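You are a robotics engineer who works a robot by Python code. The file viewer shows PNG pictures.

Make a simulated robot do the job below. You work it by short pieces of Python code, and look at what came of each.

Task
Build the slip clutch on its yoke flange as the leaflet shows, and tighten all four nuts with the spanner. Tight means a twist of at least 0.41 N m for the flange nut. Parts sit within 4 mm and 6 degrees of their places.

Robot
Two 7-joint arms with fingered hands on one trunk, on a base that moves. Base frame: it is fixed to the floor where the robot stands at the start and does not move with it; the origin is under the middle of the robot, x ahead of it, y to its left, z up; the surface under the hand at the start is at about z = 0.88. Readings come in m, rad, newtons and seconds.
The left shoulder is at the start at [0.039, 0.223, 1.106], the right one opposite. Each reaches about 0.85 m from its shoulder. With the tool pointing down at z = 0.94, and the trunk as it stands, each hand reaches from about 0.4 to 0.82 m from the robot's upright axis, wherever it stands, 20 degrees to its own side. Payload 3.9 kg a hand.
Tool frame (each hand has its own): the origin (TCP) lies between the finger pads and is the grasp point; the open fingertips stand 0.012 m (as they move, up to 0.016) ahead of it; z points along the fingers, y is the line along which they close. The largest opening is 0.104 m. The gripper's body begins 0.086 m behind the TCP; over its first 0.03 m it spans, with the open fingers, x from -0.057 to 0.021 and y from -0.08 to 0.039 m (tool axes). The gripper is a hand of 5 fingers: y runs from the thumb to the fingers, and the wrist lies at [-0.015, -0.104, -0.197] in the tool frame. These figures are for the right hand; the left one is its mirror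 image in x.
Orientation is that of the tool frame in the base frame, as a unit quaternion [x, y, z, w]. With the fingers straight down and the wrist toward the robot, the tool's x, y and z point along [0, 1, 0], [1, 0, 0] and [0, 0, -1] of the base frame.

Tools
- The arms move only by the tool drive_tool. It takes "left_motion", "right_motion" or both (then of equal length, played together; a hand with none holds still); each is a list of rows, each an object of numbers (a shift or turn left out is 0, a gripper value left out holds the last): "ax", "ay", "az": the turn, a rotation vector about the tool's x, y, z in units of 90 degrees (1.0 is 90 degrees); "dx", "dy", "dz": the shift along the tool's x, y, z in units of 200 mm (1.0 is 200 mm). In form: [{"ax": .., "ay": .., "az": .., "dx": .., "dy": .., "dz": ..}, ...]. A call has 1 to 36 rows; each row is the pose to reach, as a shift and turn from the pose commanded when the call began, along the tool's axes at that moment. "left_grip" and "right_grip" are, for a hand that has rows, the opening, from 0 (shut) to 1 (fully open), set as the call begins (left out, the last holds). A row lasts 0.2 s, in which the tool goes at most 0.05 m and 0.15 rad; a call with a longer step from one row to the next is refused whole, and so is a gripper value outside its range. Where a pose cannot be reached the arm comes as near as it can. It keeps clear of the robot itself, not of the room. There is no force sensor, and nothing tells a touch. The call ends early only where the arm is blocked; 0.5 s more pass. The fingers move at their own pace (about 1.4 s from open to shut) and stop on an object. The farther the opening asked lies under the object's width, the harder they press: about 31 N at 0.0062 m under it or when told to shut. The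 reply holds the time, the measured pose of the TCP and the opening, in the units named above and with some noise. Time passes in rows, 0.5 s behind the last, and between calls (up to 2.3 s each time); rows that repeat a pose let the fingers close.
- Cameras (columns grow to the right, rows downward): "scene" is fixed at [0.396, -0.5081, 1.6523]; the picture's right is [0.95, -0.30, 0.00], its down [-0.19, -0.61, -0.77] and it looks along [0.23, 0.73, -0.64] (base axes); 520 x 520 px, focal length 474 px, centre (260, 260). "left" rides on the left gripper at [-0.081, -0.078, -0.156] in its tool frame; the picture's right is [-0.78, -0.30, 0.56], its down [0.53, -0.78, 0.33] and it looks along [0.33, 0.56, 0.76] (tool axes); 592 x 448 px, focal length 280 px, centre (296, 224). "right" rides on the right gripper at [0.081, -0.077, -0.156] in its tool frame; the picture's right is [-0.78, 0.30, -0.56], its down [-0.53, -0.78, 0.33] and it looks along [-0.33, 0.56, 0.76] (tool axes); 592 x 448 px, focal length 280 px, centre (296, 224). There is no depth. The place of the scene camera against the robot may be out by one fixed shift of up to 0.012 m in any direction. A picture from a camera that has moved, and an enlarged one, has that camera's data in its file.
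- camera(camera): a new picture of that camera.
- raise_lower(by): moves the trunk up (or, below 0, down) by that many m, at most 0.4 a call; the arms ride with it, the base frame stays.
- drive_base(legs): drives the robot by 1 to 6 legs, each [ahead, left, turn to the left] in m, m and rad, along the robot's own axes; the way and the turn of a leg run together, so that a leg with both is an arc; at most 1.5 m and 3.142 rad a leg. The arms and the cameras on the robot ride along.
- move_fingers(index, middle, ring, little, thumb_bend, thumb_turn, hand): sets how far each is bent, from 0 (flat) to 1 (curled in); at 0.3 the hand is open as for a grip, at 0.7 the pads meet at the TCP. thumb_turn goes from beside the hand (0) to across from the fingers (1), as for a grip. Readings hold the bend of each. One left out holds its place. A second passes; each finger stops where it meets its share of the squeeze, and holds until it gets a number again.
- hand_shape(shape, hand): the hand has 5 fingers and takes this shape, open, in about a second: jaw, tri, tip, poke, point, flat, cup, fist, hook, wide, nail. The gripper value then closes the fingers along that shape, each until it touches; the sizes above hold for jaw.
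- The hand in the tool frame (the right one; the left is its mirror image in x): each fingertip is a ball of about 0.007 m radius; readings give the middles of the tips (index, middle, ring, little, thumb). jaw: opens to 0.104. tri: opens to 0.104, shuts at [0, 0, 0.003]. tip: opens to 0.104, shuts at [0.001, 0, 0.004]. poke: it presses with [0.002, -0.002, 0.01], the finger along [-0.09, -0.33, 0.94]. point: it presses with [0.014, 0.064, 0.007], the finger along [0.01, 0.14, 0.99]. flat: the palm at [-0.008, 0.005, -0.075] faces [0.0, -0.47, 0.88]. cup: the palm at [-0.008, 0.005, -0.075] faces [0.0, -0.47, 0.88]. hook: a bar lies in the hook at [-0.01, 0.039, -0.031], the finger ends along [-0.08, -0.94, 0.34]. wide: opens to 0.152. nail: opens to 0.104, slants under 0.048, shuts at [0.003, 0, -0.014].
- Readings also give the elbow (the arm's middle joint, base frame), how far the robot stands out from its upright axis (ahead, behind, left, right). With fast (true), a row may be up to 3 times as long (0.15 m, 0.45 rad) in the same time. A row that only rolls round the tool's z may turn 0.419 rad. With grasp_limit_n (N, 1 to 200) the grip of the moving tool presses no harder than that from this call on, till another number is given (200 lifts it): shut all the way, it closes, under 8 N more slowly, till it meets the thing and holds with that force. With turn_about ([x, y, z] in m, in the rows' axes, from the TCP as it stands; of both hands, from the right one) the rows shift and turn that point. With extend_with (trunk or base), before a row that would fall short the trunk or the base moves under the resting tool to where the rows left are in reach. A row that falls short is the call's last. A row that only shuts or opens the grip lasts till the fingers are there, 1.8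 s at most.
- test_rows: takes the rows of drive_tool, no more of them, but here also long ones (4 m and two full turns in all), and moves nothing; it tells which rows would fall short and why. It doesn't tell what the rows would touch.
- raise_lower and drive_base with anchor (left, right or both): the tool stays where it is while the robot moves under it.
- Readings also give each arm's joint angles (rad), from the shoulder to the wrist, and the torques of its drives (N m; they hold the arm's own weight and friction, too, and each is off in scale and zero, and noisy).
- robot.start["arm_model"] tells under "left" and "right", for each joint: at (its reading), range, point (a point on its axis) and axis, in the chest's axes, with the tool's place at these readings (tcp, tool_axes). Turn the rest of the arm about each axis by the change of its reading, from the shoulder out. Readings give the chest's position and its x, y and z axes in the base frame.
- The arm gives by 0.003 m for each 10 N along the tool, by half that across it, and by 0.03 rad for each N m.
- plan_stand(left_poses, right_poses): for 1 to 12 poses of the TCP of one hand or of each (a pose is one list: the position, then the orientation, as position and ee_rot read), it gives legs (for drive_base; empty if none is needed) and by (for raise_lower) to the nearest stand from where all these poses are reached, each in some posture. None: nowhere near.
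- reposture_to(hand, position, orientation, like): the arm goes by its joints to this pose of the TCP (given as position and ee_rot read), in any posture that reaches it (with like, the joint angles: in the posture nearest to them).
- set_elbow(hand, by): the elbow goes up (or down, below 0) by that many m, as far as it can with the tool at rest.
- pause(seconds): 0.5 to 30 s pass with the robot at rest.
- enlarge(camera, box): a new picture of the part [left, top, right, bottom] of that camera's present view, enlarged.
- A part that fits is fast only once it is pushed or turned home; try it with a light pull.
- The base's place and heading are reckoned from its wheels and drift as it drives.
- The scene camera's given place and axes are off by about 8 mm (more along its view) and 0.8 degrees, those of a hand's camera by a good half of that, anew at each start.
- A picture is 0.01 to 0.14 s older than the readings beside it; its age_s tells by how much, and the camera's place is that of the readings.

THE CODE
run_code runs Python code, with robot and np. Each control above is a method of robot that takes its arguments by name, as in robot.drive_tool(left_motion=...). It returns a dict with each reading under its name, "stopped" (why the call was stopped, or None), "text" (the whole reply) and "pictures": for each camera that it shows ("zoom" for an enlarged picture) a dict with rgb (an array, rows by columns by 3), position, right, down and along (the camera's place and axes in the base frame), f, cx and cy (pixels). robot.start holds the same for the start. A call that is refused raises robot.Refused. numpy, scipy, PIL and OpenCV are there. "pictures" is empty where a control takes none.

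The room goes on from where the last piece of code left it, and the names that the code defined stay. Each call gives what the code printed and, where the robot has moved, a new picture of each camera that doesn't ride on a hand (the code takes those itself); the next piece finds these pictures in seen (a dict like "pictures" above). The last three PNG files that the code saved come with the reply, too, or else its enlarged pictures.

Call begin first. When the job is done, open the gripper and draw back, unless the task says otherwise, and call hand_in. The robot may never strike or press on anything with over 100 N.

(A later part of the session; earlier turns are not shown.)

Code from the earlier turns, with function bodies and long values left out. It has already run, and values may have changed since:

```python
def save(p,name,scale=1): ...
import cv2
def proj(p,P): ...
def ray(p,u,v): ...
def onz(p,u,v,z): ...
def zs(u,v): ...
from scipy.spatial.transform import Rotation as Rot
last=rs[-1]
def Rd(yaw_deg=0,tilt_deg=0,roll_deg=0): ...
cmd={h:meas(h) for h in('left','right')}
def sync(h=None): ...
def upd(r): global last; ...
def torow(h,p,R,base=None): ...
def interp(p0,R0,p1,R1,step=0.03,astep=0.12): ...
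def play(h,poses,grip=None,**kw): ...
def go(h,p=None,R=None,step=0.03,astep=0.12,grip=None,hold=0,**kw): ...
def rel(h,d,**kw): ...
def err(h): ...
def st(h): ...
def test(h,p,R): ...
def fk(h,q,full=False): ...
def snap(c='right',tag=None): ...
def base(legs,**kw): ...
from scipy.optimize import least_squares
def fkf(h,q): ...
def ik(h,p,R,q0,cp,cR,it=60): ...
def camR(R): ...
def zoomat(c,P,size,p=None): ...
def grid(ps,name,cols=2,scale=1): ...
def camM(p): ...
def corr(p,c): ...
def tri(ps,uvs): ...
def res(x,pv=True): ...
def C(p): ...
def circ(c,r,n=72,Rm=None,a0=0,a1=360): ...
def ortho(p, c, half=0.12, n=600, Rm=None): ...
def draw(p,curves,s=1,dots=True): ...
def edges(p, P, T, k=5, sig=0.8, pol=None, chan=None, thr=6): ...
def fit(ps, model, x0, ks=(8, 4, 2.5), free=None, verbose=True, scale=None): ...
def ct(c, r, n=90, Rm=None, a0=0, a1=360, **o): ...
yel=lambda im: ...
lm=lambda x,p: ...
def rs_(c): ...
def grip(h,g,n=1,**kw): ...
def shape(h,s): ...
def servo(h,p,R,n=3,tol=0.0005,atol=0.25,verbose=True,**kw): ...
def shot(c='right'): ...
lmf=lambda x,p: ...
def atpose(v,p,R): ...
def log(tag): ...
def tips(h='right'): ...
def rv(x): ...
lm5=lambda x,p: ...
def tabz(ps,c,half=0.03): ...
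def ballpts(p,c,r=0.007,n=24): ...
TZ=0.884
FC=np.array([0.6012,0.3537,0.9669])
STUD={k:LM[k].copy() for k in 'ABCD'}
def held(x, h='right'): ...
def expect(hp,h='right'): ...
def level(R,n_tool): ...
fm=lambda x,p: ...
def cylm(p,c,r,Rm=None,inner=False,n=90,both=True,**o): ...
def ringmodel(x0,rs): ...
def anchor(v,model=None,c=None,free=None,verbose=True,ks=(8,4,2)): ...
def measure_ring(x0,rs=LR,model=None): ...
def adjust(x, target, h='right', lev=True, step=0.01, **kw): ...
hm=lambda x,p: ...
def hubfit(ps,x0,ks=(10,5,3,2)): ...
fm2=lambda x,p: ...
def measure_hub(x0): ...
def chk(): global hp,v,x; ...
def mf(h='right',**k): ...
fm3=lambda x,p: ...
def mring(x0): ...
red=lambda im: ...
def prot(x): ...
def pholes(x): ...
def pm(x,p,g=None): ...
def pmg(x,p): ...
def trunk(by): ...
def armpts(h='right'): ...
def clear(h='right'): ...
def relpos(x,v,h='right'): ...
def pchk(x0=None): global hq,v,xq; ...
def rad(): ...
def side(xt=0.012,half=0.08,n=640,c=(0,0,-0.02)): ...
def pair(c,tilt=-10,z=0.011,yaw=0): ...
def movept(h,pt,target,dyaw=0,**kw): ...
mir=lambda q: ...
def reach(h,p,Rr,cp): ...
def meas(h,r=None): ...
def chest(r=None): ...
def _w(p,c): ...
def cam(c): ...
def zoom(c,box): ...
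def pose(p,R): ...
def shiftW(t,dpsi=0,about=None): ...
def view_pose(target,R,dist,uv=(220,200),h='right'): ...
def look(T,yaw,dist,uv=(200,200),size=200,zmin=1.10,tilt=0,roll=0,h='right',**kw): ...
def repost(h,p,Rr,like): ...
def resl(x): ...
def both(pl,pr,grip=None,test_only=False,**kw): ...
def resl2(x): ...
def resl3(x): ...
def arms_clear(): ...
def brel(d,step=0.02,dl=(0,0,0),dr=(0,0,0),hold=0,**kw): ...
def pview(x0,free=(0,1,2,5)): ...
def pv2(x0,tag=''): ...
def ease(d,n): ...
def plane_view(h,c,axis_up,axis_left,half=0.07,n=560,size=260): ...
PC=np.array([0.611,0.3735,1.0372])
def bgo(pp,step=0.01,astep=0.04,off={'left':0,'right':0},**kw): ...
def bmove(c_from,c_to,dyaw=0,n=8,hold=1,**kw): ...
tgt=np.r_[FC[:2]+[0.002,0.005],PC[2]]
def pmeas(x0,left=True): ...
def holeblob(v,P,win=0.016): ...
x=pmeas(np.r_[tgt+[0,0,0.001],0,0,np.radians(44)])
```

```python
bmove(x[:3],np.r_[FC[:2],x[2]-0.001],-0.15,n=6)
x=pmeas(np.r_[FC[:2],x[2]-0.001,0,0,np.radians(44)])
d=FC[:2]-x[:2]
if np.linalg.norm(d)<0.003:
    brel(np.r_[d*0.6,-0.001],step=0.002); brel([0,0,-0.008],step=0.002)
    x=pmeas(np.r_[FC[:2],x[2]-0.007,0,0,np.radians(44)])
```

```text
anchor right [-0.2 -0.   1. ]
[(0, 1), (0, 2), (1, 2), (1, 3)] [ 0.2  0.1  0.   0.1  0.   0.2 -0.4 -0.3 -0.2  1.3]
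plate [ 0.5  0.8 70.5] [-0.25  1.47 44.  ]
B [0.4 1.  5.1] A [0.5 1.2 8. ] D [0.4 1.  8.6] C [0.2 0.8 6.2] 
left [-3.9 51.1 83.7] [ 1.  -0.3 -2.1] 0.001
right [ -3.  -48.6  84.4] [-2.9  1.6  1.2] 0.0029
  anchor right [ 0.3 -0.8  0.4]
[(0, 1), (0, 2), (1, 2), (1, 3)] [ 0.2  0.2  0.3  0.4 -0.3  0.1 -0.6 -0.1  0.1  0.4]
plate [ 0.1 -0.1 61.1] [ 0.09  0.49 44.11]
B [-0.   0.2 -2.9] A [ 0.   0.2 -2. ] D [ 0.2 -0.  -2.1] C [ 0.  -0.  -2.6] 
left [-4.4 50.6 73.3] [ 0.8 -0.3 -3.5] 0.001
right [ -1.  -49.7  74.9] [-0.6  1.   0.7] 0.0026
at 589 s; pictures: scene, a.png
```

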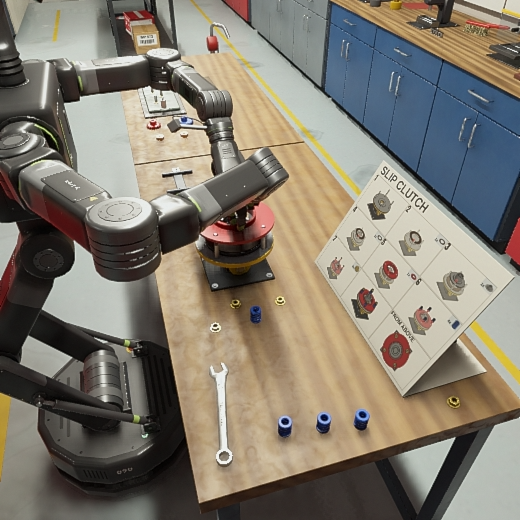

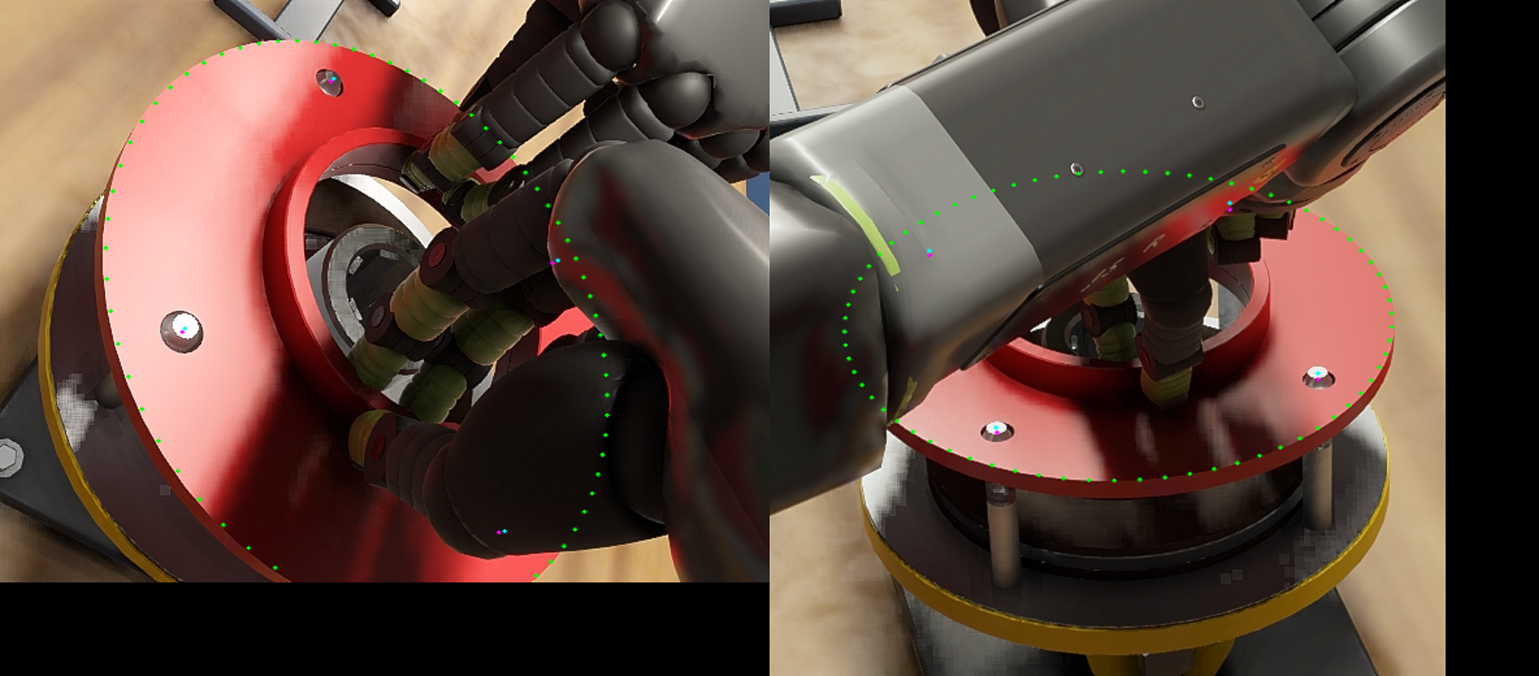

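```python
def pz():
    s=C(zoomat('scene',FC+[0,0,0.04],100)); best=[]
    r=fit([s],lambda x,p:[ct(x[:3],0.094,chan=red,pol=-1,a0=-70,a1=40,thr=8)],np.r_[FC[:2],zc],ks=(8,4,2),free=[2],verbose=False)
    return r[2],s
zc=FC[2]+0.061
for dz in (0.010,0.008,0.004,0.003,0.003,0.003,0.003,0.003,0.003):
    brel([0,0,-dz],step=0.003); zc-=dz; zc,s=pz()
    print(round((zc-FC[2])*1000,1),[( ((meas(h)[0]-FC)*1000).round(1),err(h)[0].round(1)[2],last[h+'_width']) for h in('left','right')])
    if err('left')[0][2]+err('right')[0][2]>2.0: break
grid([zoomat('right',FC+[0,0,0.05],240),zoomat('left',FC+[0,0,0.05],240),draw(s,[circ(np.r_[FC[:2],zc],0.094)])],'a.png',2,1.2)
```

```text
51.9 [(array([-5.2, 51.4, 64. ]), np.float64(-2.8), 0.0011), (array([ -0.8, -50.2,  66.9]), np.float64(2.7), 0.0017)]
40.6 [(array([-6.7, 50. , 56.6]), np.float64(-2.2), 0.001), (array([ -0.3, -48.9,  56. ]), np.float64(-0.2), 0.0027)]
37.3 [(array([-5. , 49.6, 53.8]), np.float64(-1.0), 0.001), (array([ -1.3, -49.6,  53.4]), np.float64(1.2), 0.0027)]
36.7 [(array([-5.1, 49.3, 53.3]), np.float64(1.5), 0.0011), (array([ -1.2, -49.3,  50.7]), np.float64(1.5), 0.0027)]
at 592 s; pictures: scene, a.png
```

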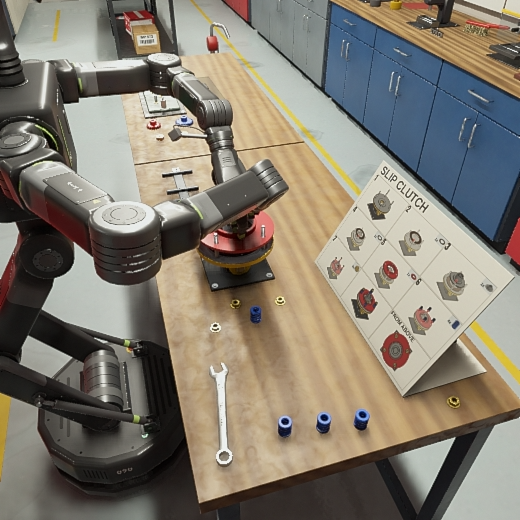

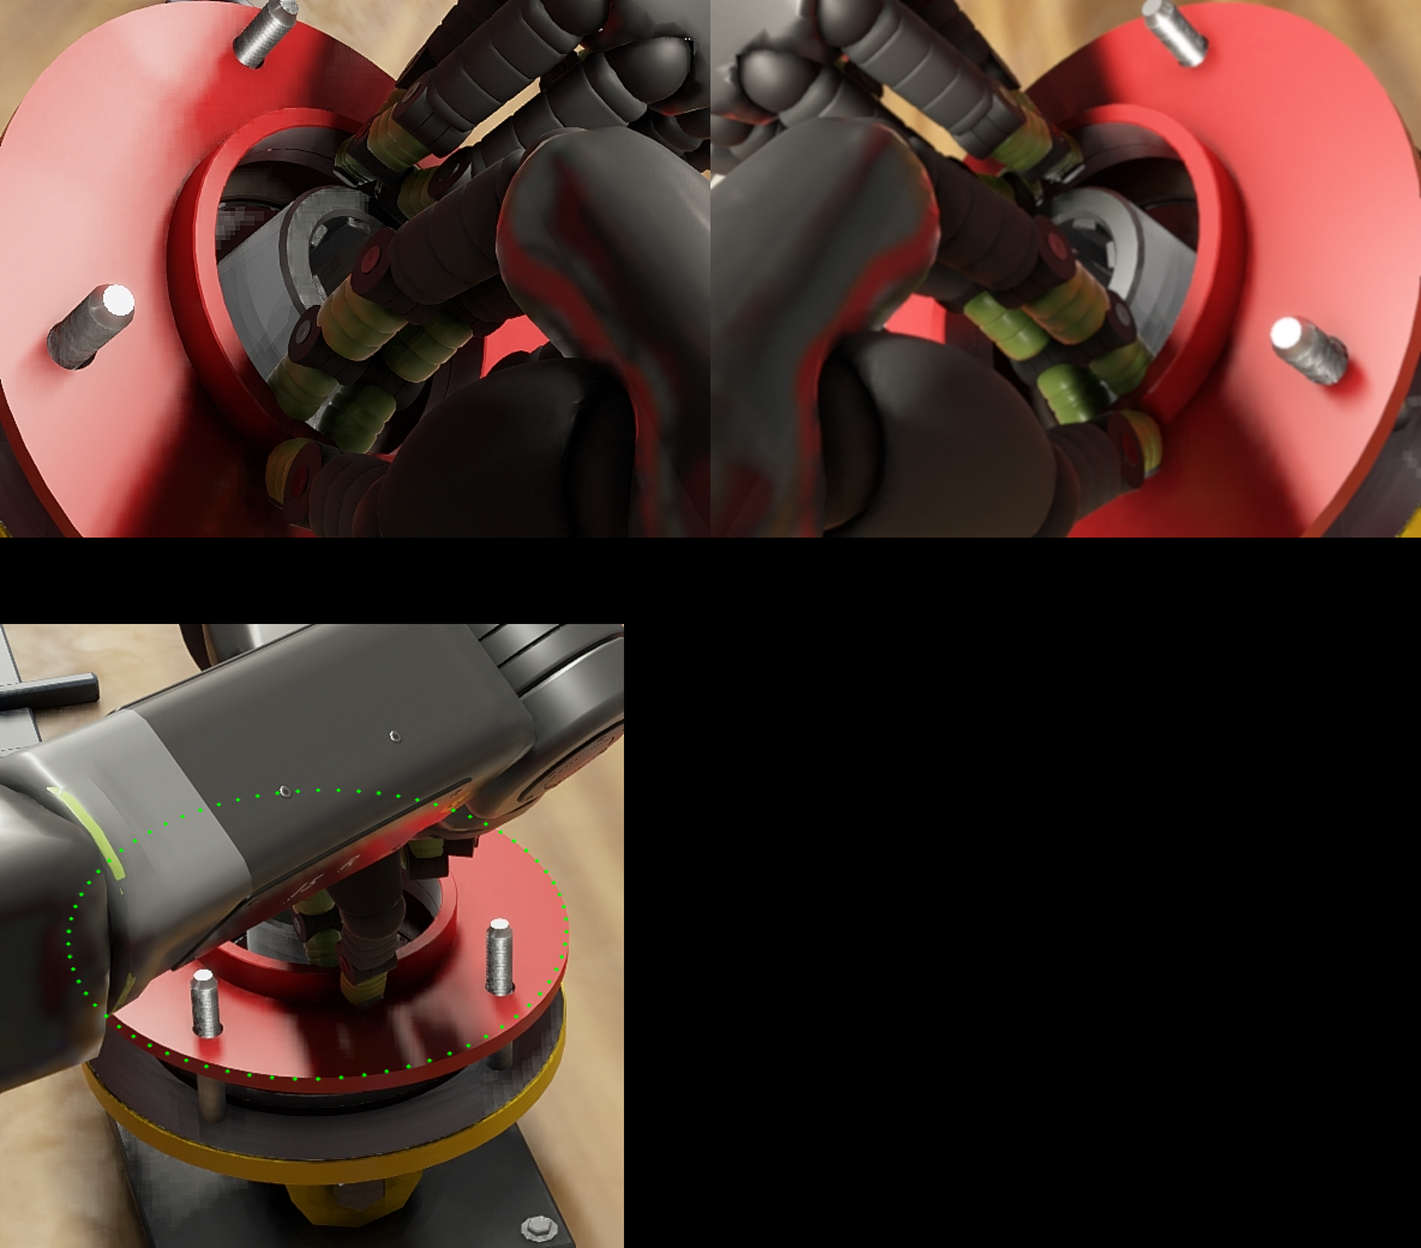

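```python
def show():
    global zc,s
    zc,s=pz(); print(round((zc-FC[2])*1000,1),[( ((meas(h)[0]-FC)*1000).round(1),err(h)[0].round(1)[2],last[h+'_width']) for h in('left','right')])
for k in range(3):
    pp={h:(cmd[h][0]+[0,0,-0.002],cmd[h][1]@Rot.from_euler('x',-6,degrees=True).as_matrix()) for h in cmd}
    bgo(pp,astep=0.03); zc-=0.002; show()
for f in (10,7,5,3):
    brel([0,0,0],hold=2,grasp_limit_n=f,grip=0); show()
    if zc-FC[2]<0.025: break
brel([0,0,0],grip=0.08); zc=FC[2]+0.022; show()
grid([zoomat('right',FC+[0,0,0.05],240),zoomat('left',FC+[0,0,0.05],240),draw(s,[circ(np.r_[FC[:2],zc],0.094)])],'a.png',2,1.2)
```

```text
36.5 [(array([-5.4, 48.9, 50.2]), np.float64(0.4), 0.0006), (array([ -1.2, -48.5,  47.4]), np.float64(0.2), 0.0018)]
28.0 [(array([-5. , 50.4, 46.4]), np.float64(-1.4), 0.0005), (array([  0. , -50.8,  45.8]), np.float64(0.6), 0.001)]
26.0 [(array([-4.6, 51.3, 43. ]), np.float64(-2.8), 0.0001), (array([  0.2, -49.4,  43.4]), np.float64(0.2), 0.0012)]
26.0 [(array([-5. , 50.2, 45.4]), np.float64(-0.4), 0.0001), (array([ -1.3, -51.3,  44.5]), np.float64(1.3), 0.0)]
26.0 [(array([-5. , 50.3, 45.4]), np.float64(-0.4), 0.0001), (array([ -1.3, -51.2,  44.5]), np.float64(1.3), 0.0)]
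26.0 [(array([-5. , 50.2, 45.4]), np.float64(-0.4), 0.0001), (array([ -1.3, -51.2,  44.5]), np.float64(1.3), 0.0)]
26.0 [(array([-5. , 50.2, 45.5]), np.float64(-0.3), 0.0001), (array([ -1.3, -51.2,  44.6]), np.float64(1.4), 0.0)]
17.9 [(array([-4.8, 50.4, 45.5]), np.float64(-0.3), 0.0089), (array([ -1.4, -51. ,  44.7]), np.float64(1.5), 0.0084)]
at 603 s; pictures: scene, a.png
```

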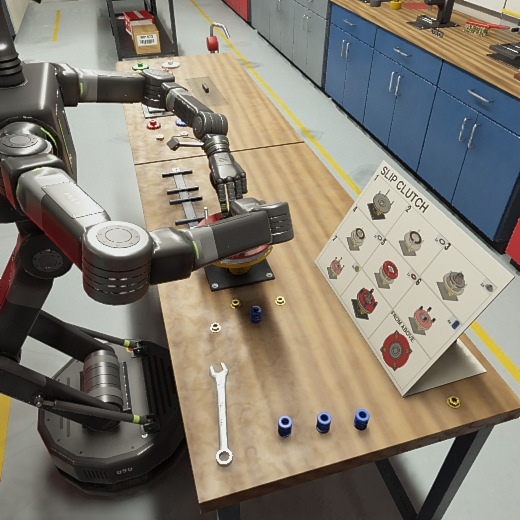

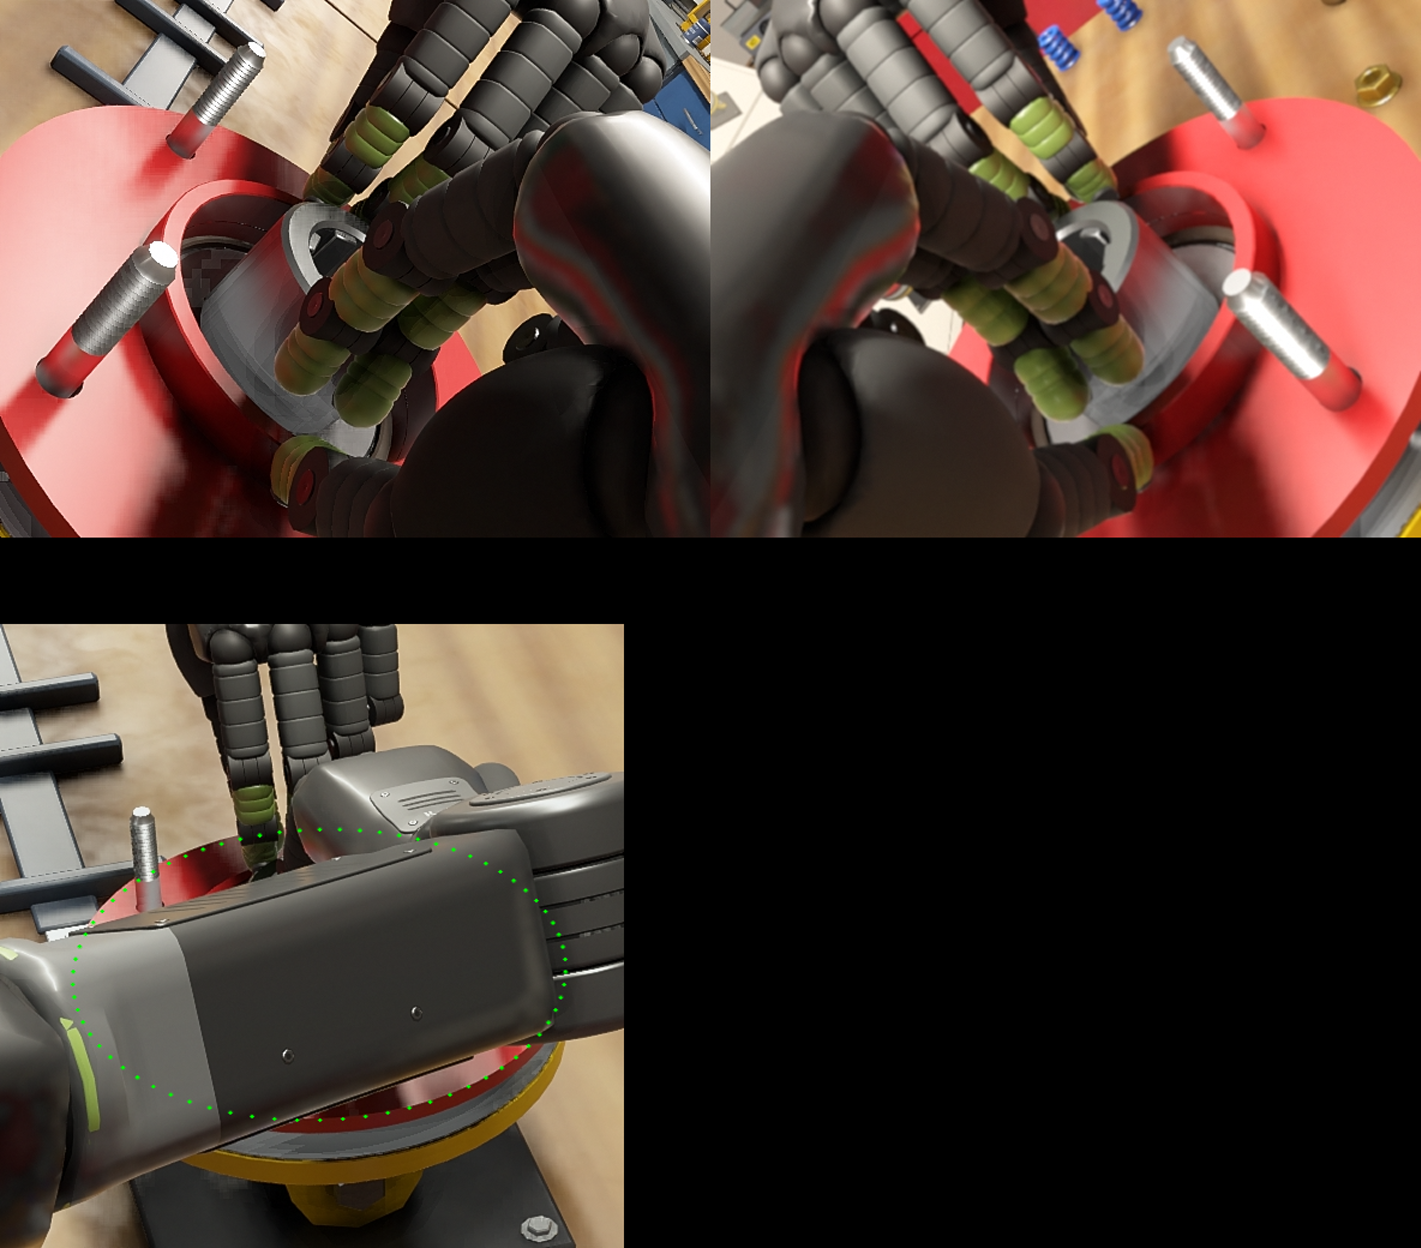

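```python
brel([0,0,0.03],dl=[0,0.008,0],dr=[0,-0.008,0],step=0.008); brel([0,0,0.07],dl=[0,0.04,0],dr=[0,-0.04,0],step=0.025)
go('left',[0.58,0.72,1.18],Rd(-50))
z1=look(FC+[0,0,0.035],45,0.36,size=260,zmin=1.13)
go('right',[0.55,0.12,1.15],Rd(30)); z2=zoomat('right',FC+[0,0,0.03],260)
s=zoomat('scene',FC+[0,0,0.02],90)
pm0=lambda x,p:[ct(x[:3],0.094,90,rv(x),chan=red,pol=-1,thr=10),ct(x[:3]+rv(x)[:,2]*0.0137,0.0457,90,rv(x),chan=red,pol=1,thr=10)]
x=fit([z1,z2,s],pm0,np.r_[FC+[0,0,0.021],0,0],ks=(5,3,2)); print((x[:3]-FC)*1000,np.degrees(x[3:]))
grid([z1,z2,s],'a.png',2,1.2)
```

```text
right p [0.5822 0.2326 1.1608] err mm [-0.8  1.1  1.6] deg [ 0.19  0.17 -0.18] w 0.0084 q [ 1.89  1.42 -1.52  2.    1.89 -1.25 -0.18] t 610.6
fit [ 0.6004  0.3513  0.9884  0.0042 -0.0045] n 188 med res 0.41
[-0.8152 -2.4306 21.4927] [ 0.2389 -0.2567]
at 613 s; pictures: scene, a.png
```

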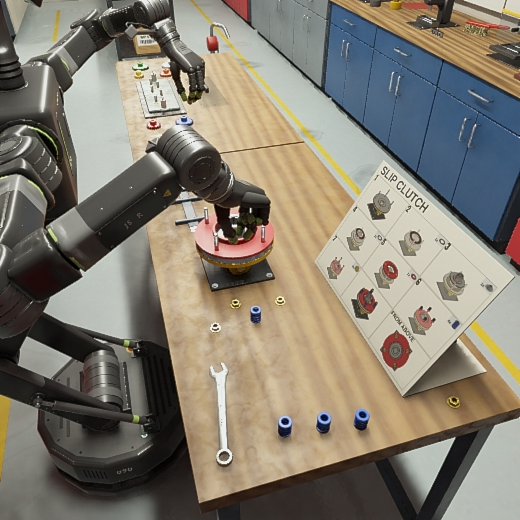

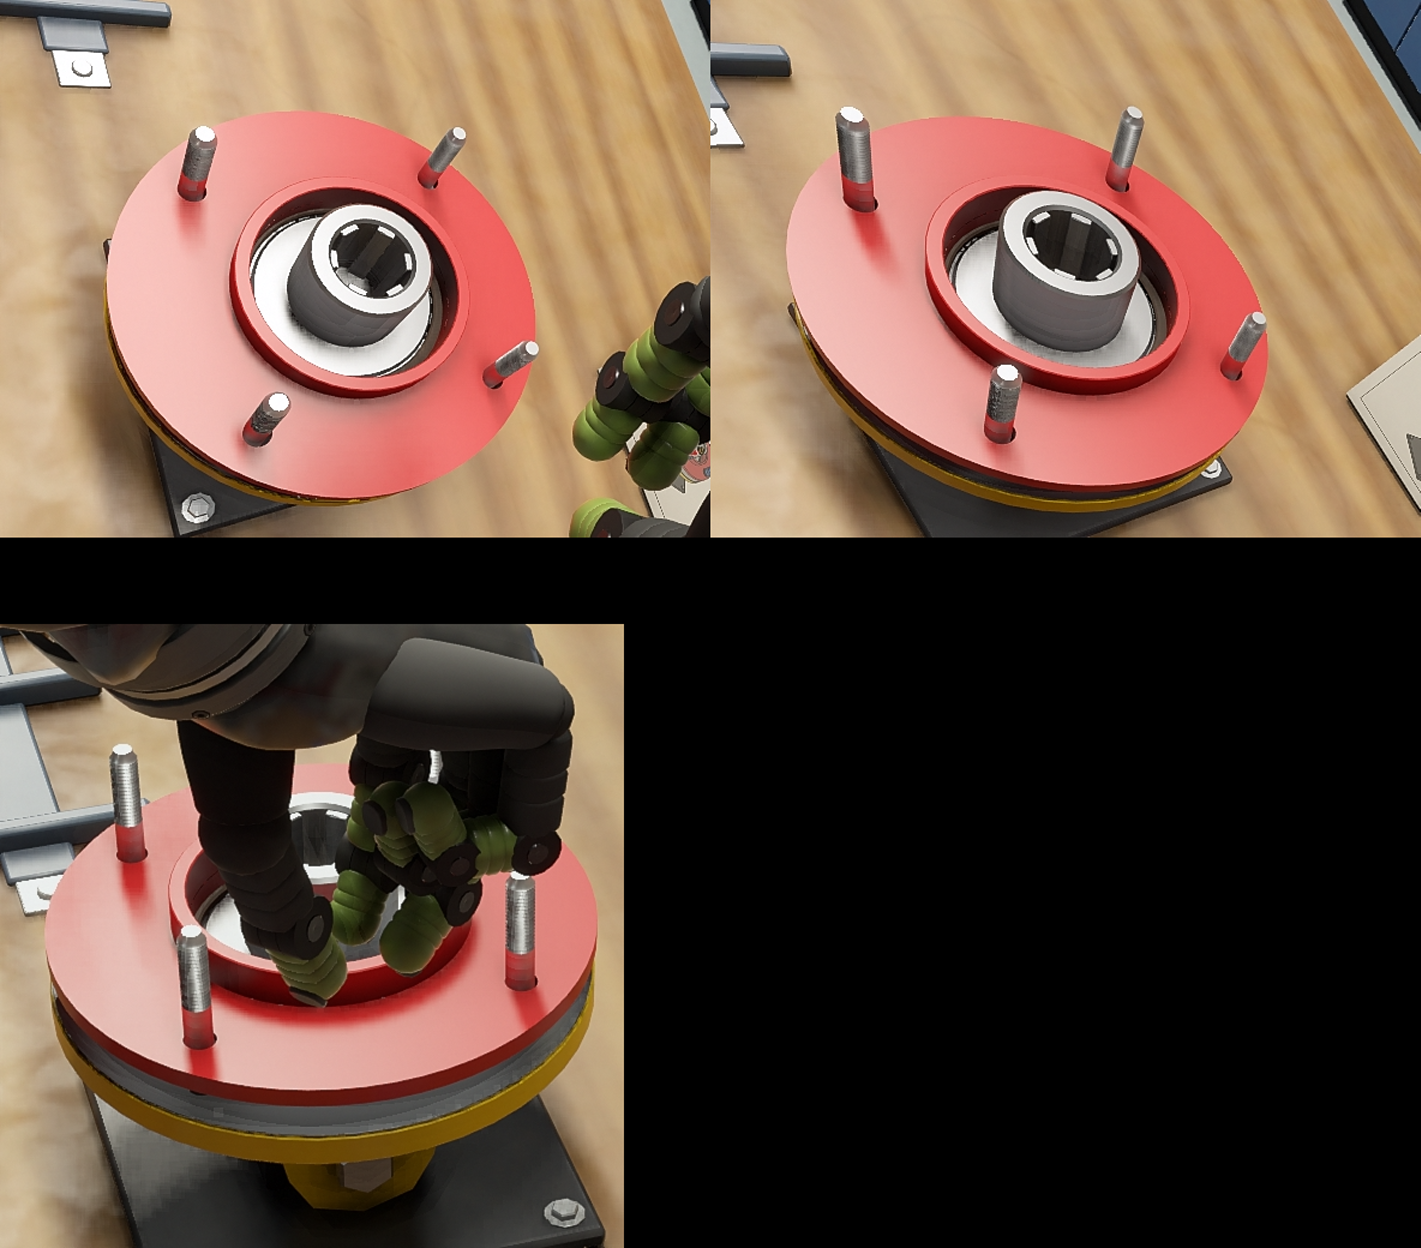

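```python
go('left',[0.50,0.82,1.22],Rd(-30))
base([[0,-0.13,0]])
shape('right','tri')
def studfit(z,verbose=True,c0=None):
    # camera shift from the four stud tips and plate rim
    m=lambda x,p:[ct(x[:3]+STUD[k]-FC,0.0032,16,pol=-1,thr=10) for k in 'ABCD']+[ct(x[:3]+[0,0,0.021],0.094,90,chan=red,pol=-1,thr=10),ct(x[:3]+[0,0,0.0347],0.0457,90,chan=red,pol=1,thr=10)]
    return fit(z if isinstance(z,list) else [z],m,FC if c0 is None else c0,ks=(6,4,2),verbose=verbose)
T=FC+[0,0,0.035]
zs1=[look(T,y,0.36,size=260,zmin=1.13) for y in (10,50,85)]
f=[studfit(z) for z in zs1]; print((np.array(f)-FC)*1000); fa=studfit(zs1); print((fa-FC)*1000)
grid([draw(z,[STUD[k][None] for k in 'ABCD']+[circ(FC+[0,0,0.021],0.094)]) for z in zs1],'a.png',3,1)
```

```text
base [ 0.1984  0.4137 -0.001 ]
right p [0.5161 0.2636 1.1593] err mm [-0.1 -0.5  0.1] deg [-0.09  0.07  0.14] w 0.0972 q [ 1.98  0.97 -1.42  2.47  1.46 -1.54  1.34] t 621.5
right p [0.5965 0.2288 1.1575] err mm [ 2.8 -1.6 -1.7] deg [ 0.07 -0.15  0.23] w 0.0972 q [ 1.75  1.11 -1.36  2.07  1.74 -1.2   0.13] t 623.9
right p [0.668  0.2464 1.1592] err mm [ 2.2 -2.  -0. ] deg [-0.11  0.    0.19] w 0.0972 q [ 1.67  0.81 -1.32  1.52  2.06 -1.41 -0.73] t 626.2
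fit [0.6007 0.3524 0.9694] n 170 med res 0.49
fit [0.601  0.3527 0.9688] n 127 med res 0.3
fit [0.6008 0.3524 0.9676] n 104 med res 0.15
[[-0.4947 -1.3393  2.5067]
 [-0.1593 -0.9619  1.8591]
 [-0.435  -1.2759  0.723 ]]
fit [0.601  0.3525 0.9688] n 385 med res 0.47
[-0.2268 -1.1589  1.9321]
at 627 s; pictures: scene, a.png
```

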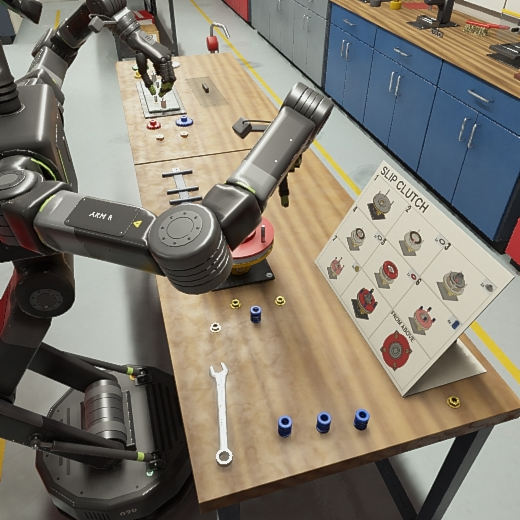

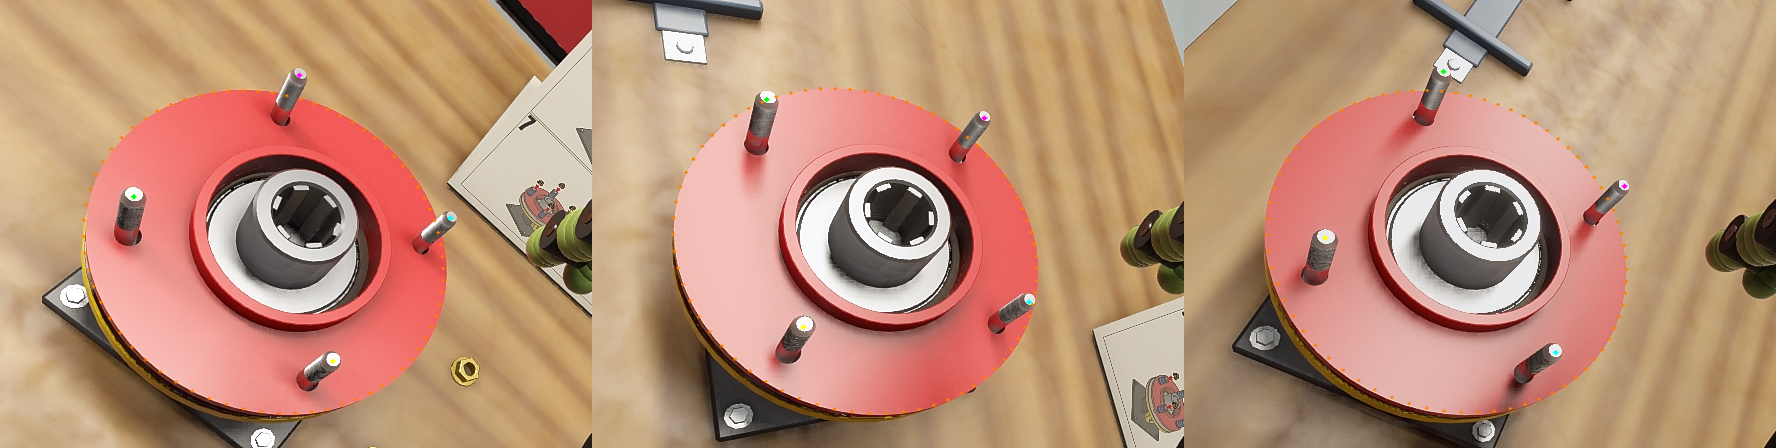

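```python
shiftW([0.0002,0.0006,-0.0005])
SP={1:np.array([0.602,0.170,0.914]),2:np.array([0.572,-0.105,0.914]),3:np.array([0.639,-0.118,0.914]),4:np.array([0.706,-0.133,0.914])}
NP={1:np.array([0.511,0.172,0.894]),2:np.array([0.574,0.232,0.894]),3:np.array([0.672,0.208,0.894])}
go('right',[0.60,0.10,1.13],Rd(45))
sv=[]
for yaw,uv,d in [(45,(200,220),0.27),(0,(280,110),0.27),(75,(260,130),0.27)]:
    z=look(SP[1],yaw,d,uv=uv,size=100,zmin=1.0)
    if z: sv.append((z,zoomat('right',NP[1],100),zoomat('right',NP[2],100),zoomat('right',NP[3],100)))
grid([q for t in sv for q in t],'a.png',4,0.8)
```

```text
right p [0.6176 0.0924 0.9983] err mm [-1.5 -2.  -1.7] deg [ 0.21 -0.09 -0.03] w 0.0972 q [ 1.35  1.39 -1.46  1.92  1.7  -0.86 -0.34] t 632.2
0 [0.466 0.107 1.   ] right hand would fall short: row 2 (row 2: joint 4 at its end (1 is at the shoulder); short by 0.037 m and 0.192 rad; the last pose is in reach with the trunk moved by -0.25 m; with extend_with the robot looks for a place from which the rows are in reach)
right fingertips at the last pose, as now be
right p [0.6346 0.0344 0.9999] err mm [-1.1 -2.  -0.1] deg [ 0.33 -0.16 -0.06] w 0.0972 q [ 1.42  1.27 -1.48  1.49  2.14 -1.24 -1.22] t 635.3
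at 636 s; pictures: scene, a.png
```

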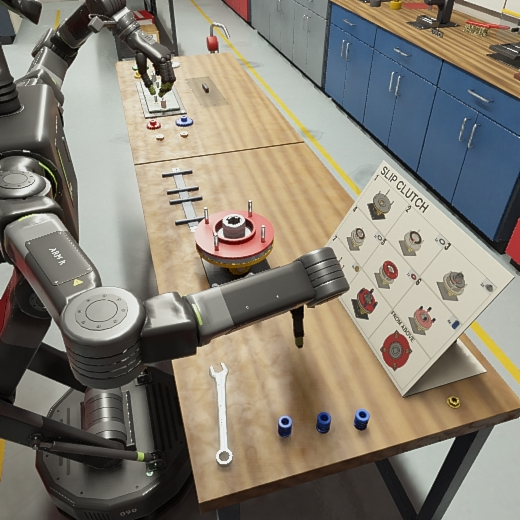

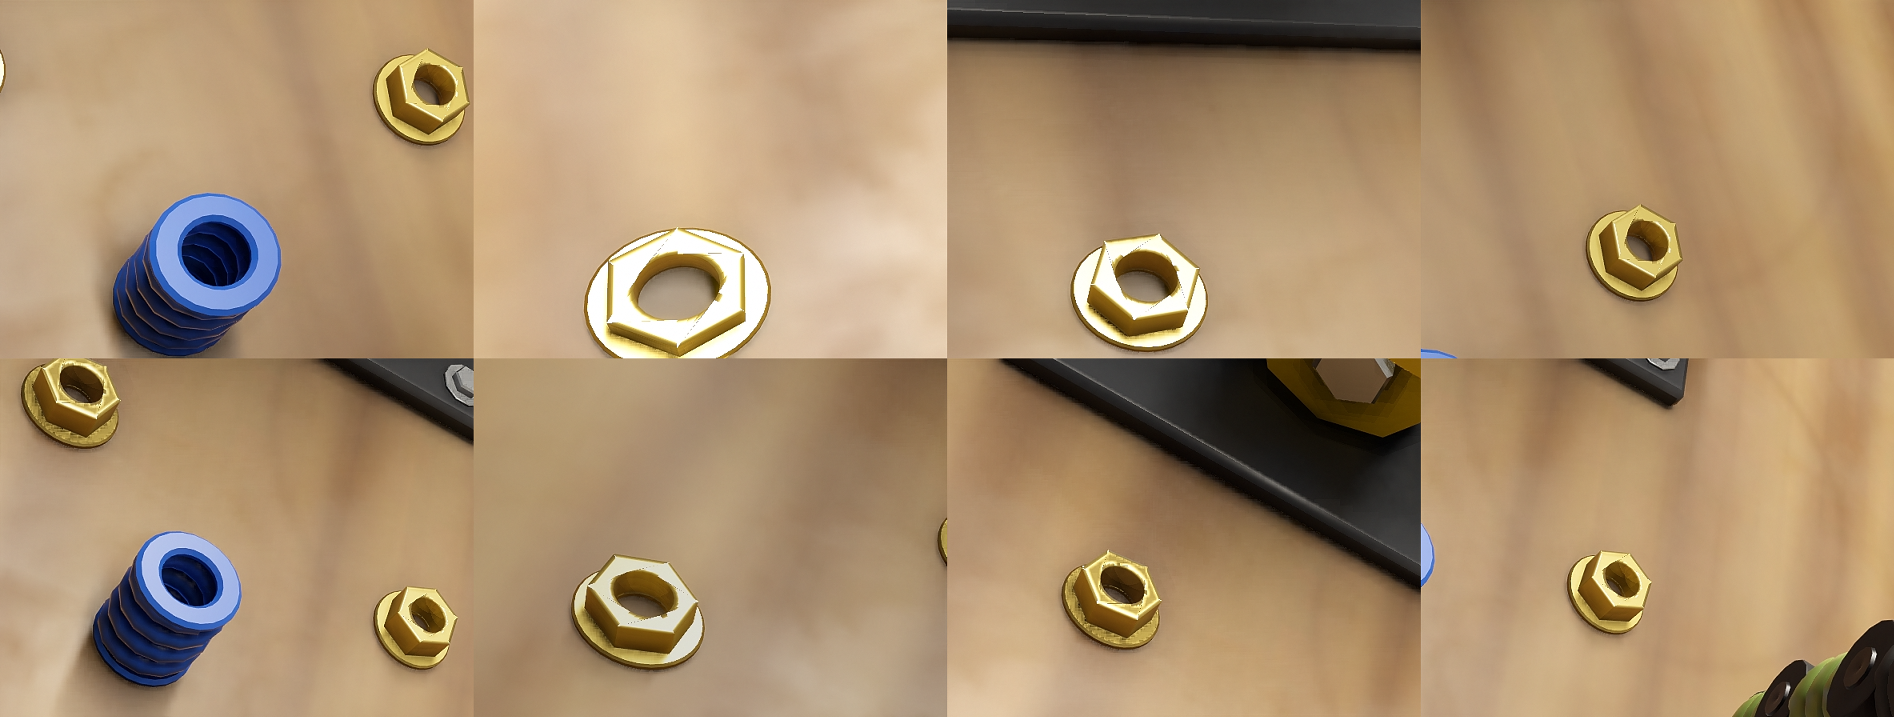

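```python
blue=lambda im: im[...,2]*0.5+im[...,1]*0.5
s0,s1=C(sv[0][0]),C(sv[1][0])
P=tri([s0,s1],[(215/0.8,251/0.8),(188/0.8,(576-358.4)/0.8)]); print(P)
xs=fit([s0,s1],lambda x,p:[ct(x[:3],x[3],40,chan=lambda im:im[...,1],pol=1,thr=10)],np.r_[P,0.007],ks=(10,6,3))
xo=fit([s0,s1],lambda x,p:[ct(x[:3],x[3],40,chan=lambda im:im[...,1],pol=-1,thr=10)],np.r_[xs[:3],0.0118],ks=(6,3),free=[3])
SP[1]=xs[:3]
for k,(a,b) in {1:((678-473.6,285),(643-473.6,594-358.4)),2:((1147-947.2,276),(1124-947.2,582-358.4)),3:((1646-1420.8,240),(1621-1420.8,578-358.4))}.items():
    NP[k]=tri([C(sv[0][k]),C(sv[1][k])],[np.array(a)/0.8,np.array(b)/0.8]); print(k,NP[k])
grid([ortho(s0,xs[:3],0.02,400),ortho(s1,xs[:3],0.02,400),ortho(s0,np.r_[xs[:2],TZ+0.001],0.02,400),ortho(s1,np.r_[xs[:2],TZ+0.001],0.02,400)]+[ortho(sv[i][k],NP[k],0.02,400) for k in (1,2) for i in(0,1)]+[ortho(sv[i][k],np.r_[NP[k][:2],TZ+0.002],0.02,400) for k in (1,2) for i in(0,1)],'a.png',4,1)
```

```text
[0.5942 0.1611 0.911 ]
fit [0.5943 0.1611 0.9102 0.0075] n 51 med res 0.27
fit [0.5943 0.1611 0.9102 0.0114] n 50 med res 0.45
1 [0.5028 0.1616 0.8881]
2 [0.5636 0.2177 0.8903]
3 [0.665  0.1973 0.8894]
at 636 s; pictures: a.png
```

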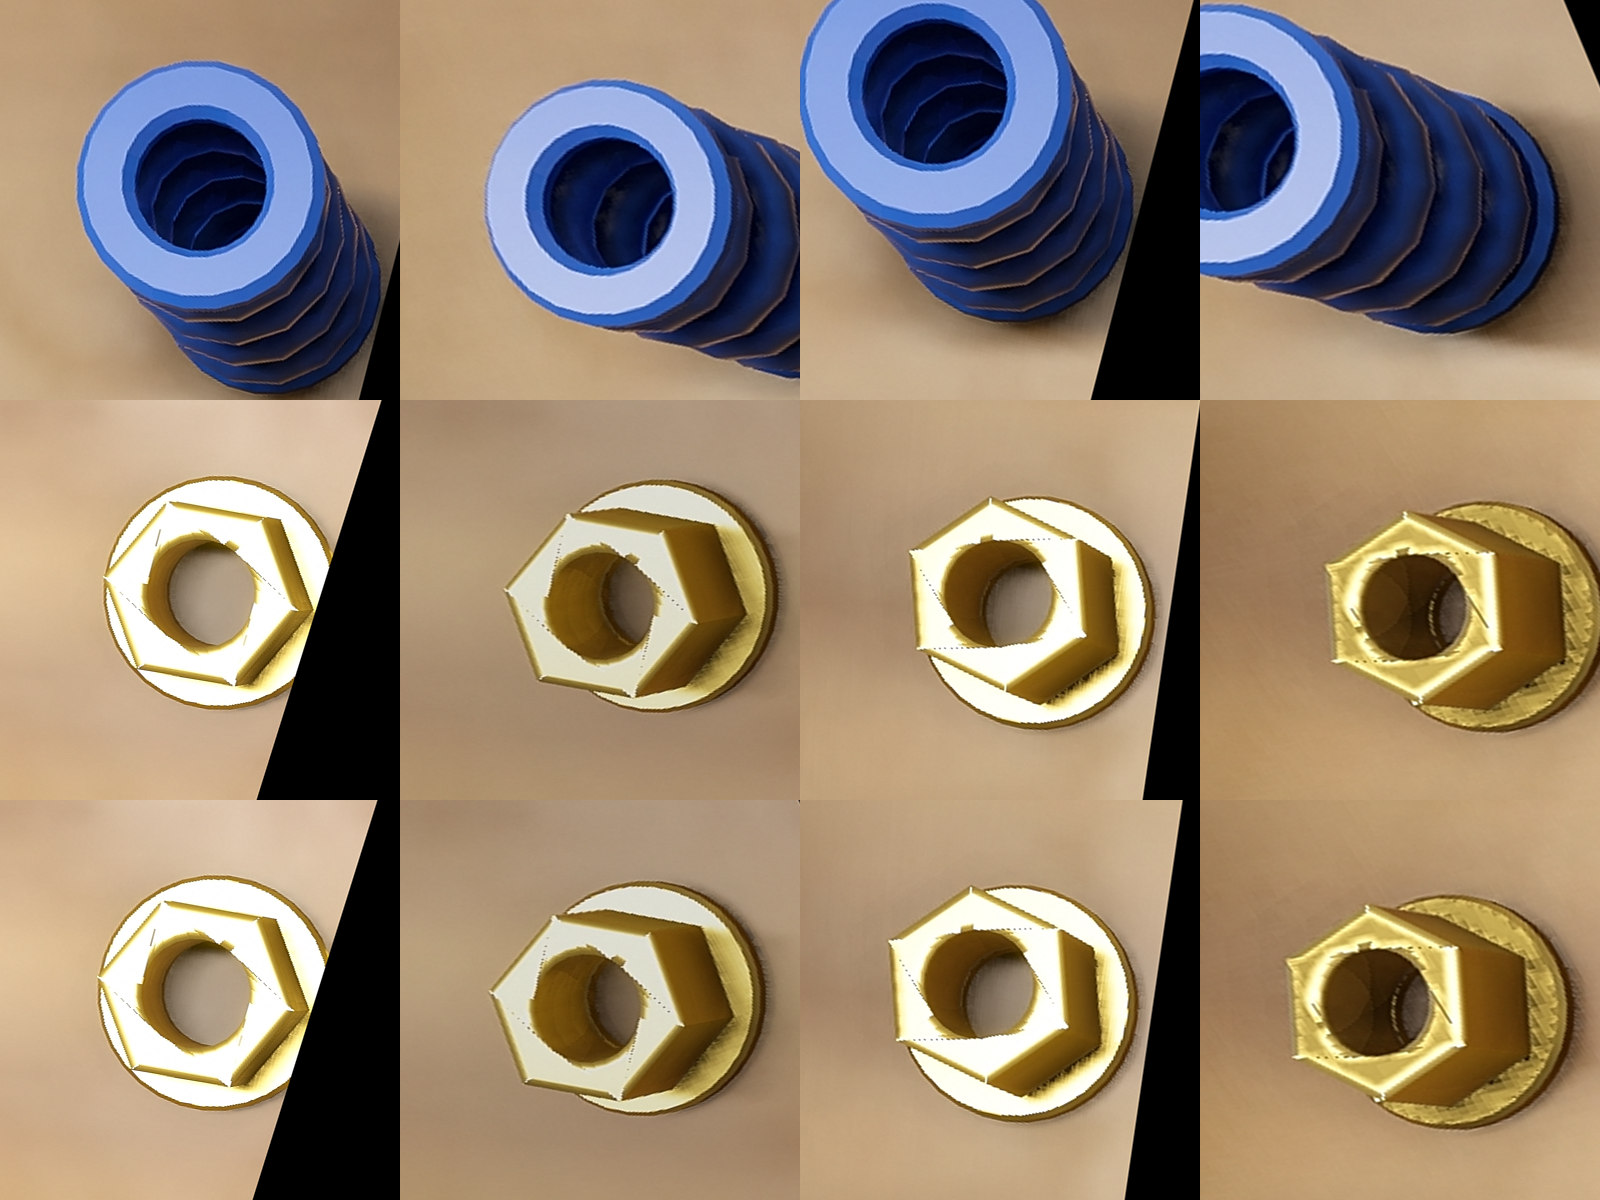

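```python
import inspect
for h in ['left','right']:
    print(h, meas(h))
```

```text
left (array([0.4975, 0.6906, 1.2195]), array([[ 0.4976,  0.8674,  0.0025],
       [ 0.8674, -0.4976,  0.0037],
       [ 0.0045,  0.0003, -1.    ]]))
right (array([0.6346, 0.0344, 0.9999]), array([[-0.9657,  0.2598,  0.0028],
       [ 0.2598,  0.9656,  0.0057],
       [-0.0012,  0.0062, -1.    ]]))
at 636 s; pictures: none, as the robot has not moved
```

```python
s=cam('scene'); r=cam('right')
save(s['rgb'],'s.png') if 'rgb' not in inspect.getsource(save) else save(s,'s.png')
print(last['text'])
```

```text
t: 635.3
left_position: [0.4973, 0.69, 1.22]
left_ee_rot: [0.865, 0.501, 0.002, -0.001]
left_width: 0.0092
left_shape: tri
left_bend: [0.67, 0.67, 0.95, 0.96, 0.66, 1.0]
left_fingertips: [[-0.0081, 0.011, 0.0038], [0.0077, 0.0114, 0.0039], [0.0248, -0.0074, -0.0552], [0.0363, -0.0079, -0.0623], [0.0004, -0.0121, 0.0025]]
left_joint angles: [1.962, 1.468, -1.21, 2.288, 1.869, -1.487, 0.4]
left_joint torques: [6.24, -3.05, 4.36, -3.53, -0.39, 0.63, 0.1]
left_elbow: [0.256, 0.9592, 1.2608]
right_position: [0.6344, 0.0338, 1.0004]
right_ee_rot: [0.131, 0.991, 0.003, 0.001]
right_width: 0.0972
right_shape: tri
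right_bend: [0.31, 0.3, 0.95, 0.96, 0.33, 0.98]
right_fingertips: [[0.0094, 0.0579, 0.003], [-0.0095, 0.0593, 0.0043], [-0.0244, -0.0073, -0.0555], [-0.0363, -0.008, -0.0621], [-0.0004, -0.0585, 0.0023]]
right_joint angles: [1.417, 1.271, -1.477, 1.487, 2.136, -1.236, -1.222]
right_joint torques: [11.31, 3.44, 7.55, -0.46, 0.9, 0.28, 0.22]
right_elbow: [0.3241, -0.1167, 1.2188]
right joints allow a turn about the tool's z of: [3.665, -2.094]
trunk travel left (down, up): [-0.349, 0.043]
robot x, y, heading: [0.1983, 0.4138, -0.001]
stands out: [0.505, 0.336, 0.616, 0.59]
chest position: [0.169, 0.4137, 1.2348]
chest axes: [[1.0, -0.002, -0.0078], [0.002, 1.0, 0.0002], [0.0078, -0.0002, 1.0]]
at 639 s; pictures: s.png
```

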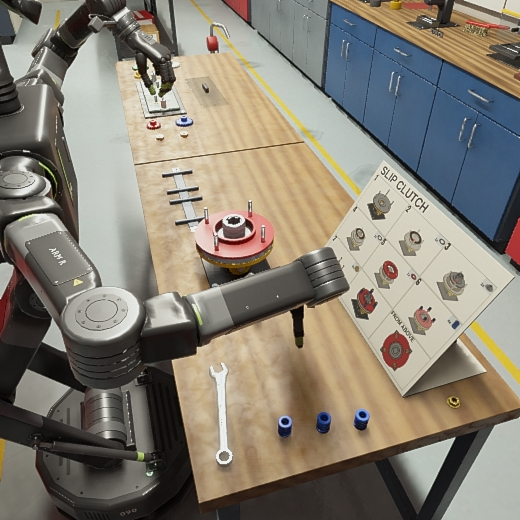

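```python
z1=zoom('scene',[400,250,490,340]); z2=zoom('scene',[350,290,440,380]); z3=zoom('scene',[420,370,500,450]); z4=zoom('scene',[270,385,380,455])
grid([z1,z2,z3,z4],'a.png',2)
save(r,'b.png')
```

```text
at 641 s; pictures: a.png, b.png
```

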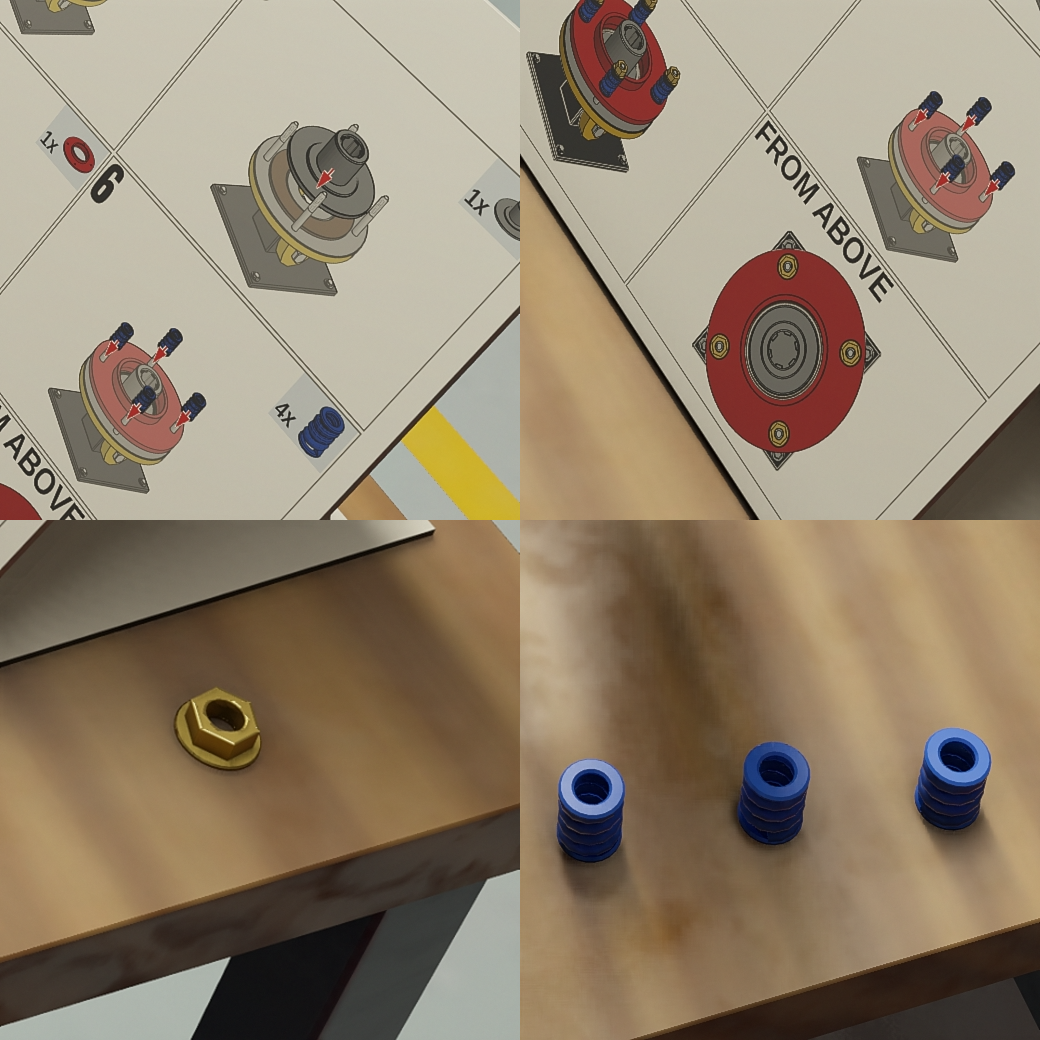

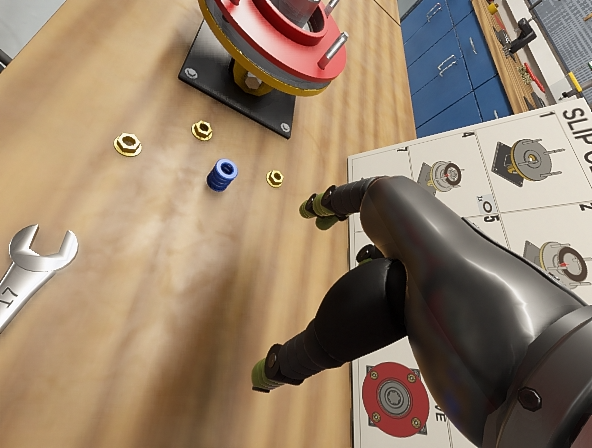

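```python
def green(im): return im[...,1]
R=Rd(45)
rel('right',[0,0,0.02],grip=0.5,grasp_limit_n=8)
p=np.array([SP[1][0],SP[1][1],0.96])
print(test('right',p,R)[:200])
go('right',[p[0],p[1]-0.03,1.0],R); go('right',p,R,hold=2); st('right'); print(clear())
z=zoomat('right',SP[1],100); r=shot('right')
def spfit(z,c0,ks=(14,8,4,2.5),free=None):
    m=lambda x,p:[ct(x[:3],0.0075,40,chan=green,pol=1),ct(x[:3],0.0114,40,chan=green,pol=-1)]
    return fit(z if isinstance(z,list) else [z],m,c0,ks=ks,free=free)
c=spfit(z,SP[1])
grid([draw(z,[circ(c,0.0075,40),circ(c,0.0114,40),circ(SP[1],0.0114,20),circ([c[0],c[1],TZ],0.0125,30)]),r],'a.png')
print(last['right_fingertips'])
```

```text
every row is in reach
right fingertips at the last pose, as now bent (base frame): [[0.613, 0.191, 0.956], [0.628, 0.18, 0.956], [0.607, 0.137, 1.015], [0.614, 0.128, 1.022], [0.568, 0.133, 0.957]]
right p [0.5944 0.1569 0.9587] err mm [ 0.1 -4.2 -1.3] deg [ 0.06 -0.15  0.33] w 0.0508 q [ 1.35  1.32 -1.59  2.08  1.42 -0.74 -0.02] t 646.6
0.2610642410096485
fit [0.5943 0.1624 0.9108] n 23 med res 0.42
[[0.0094, 0.0337, 0.0031], [-0.0088, 0.0333, 0.0043], [-0.0244, -0.0073, -0.0555], [-0.0363, -0.008, -0.0621], [0.0003, -0.0336, 0.0023]]
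at 647 s; pictures: scene, a.png
```

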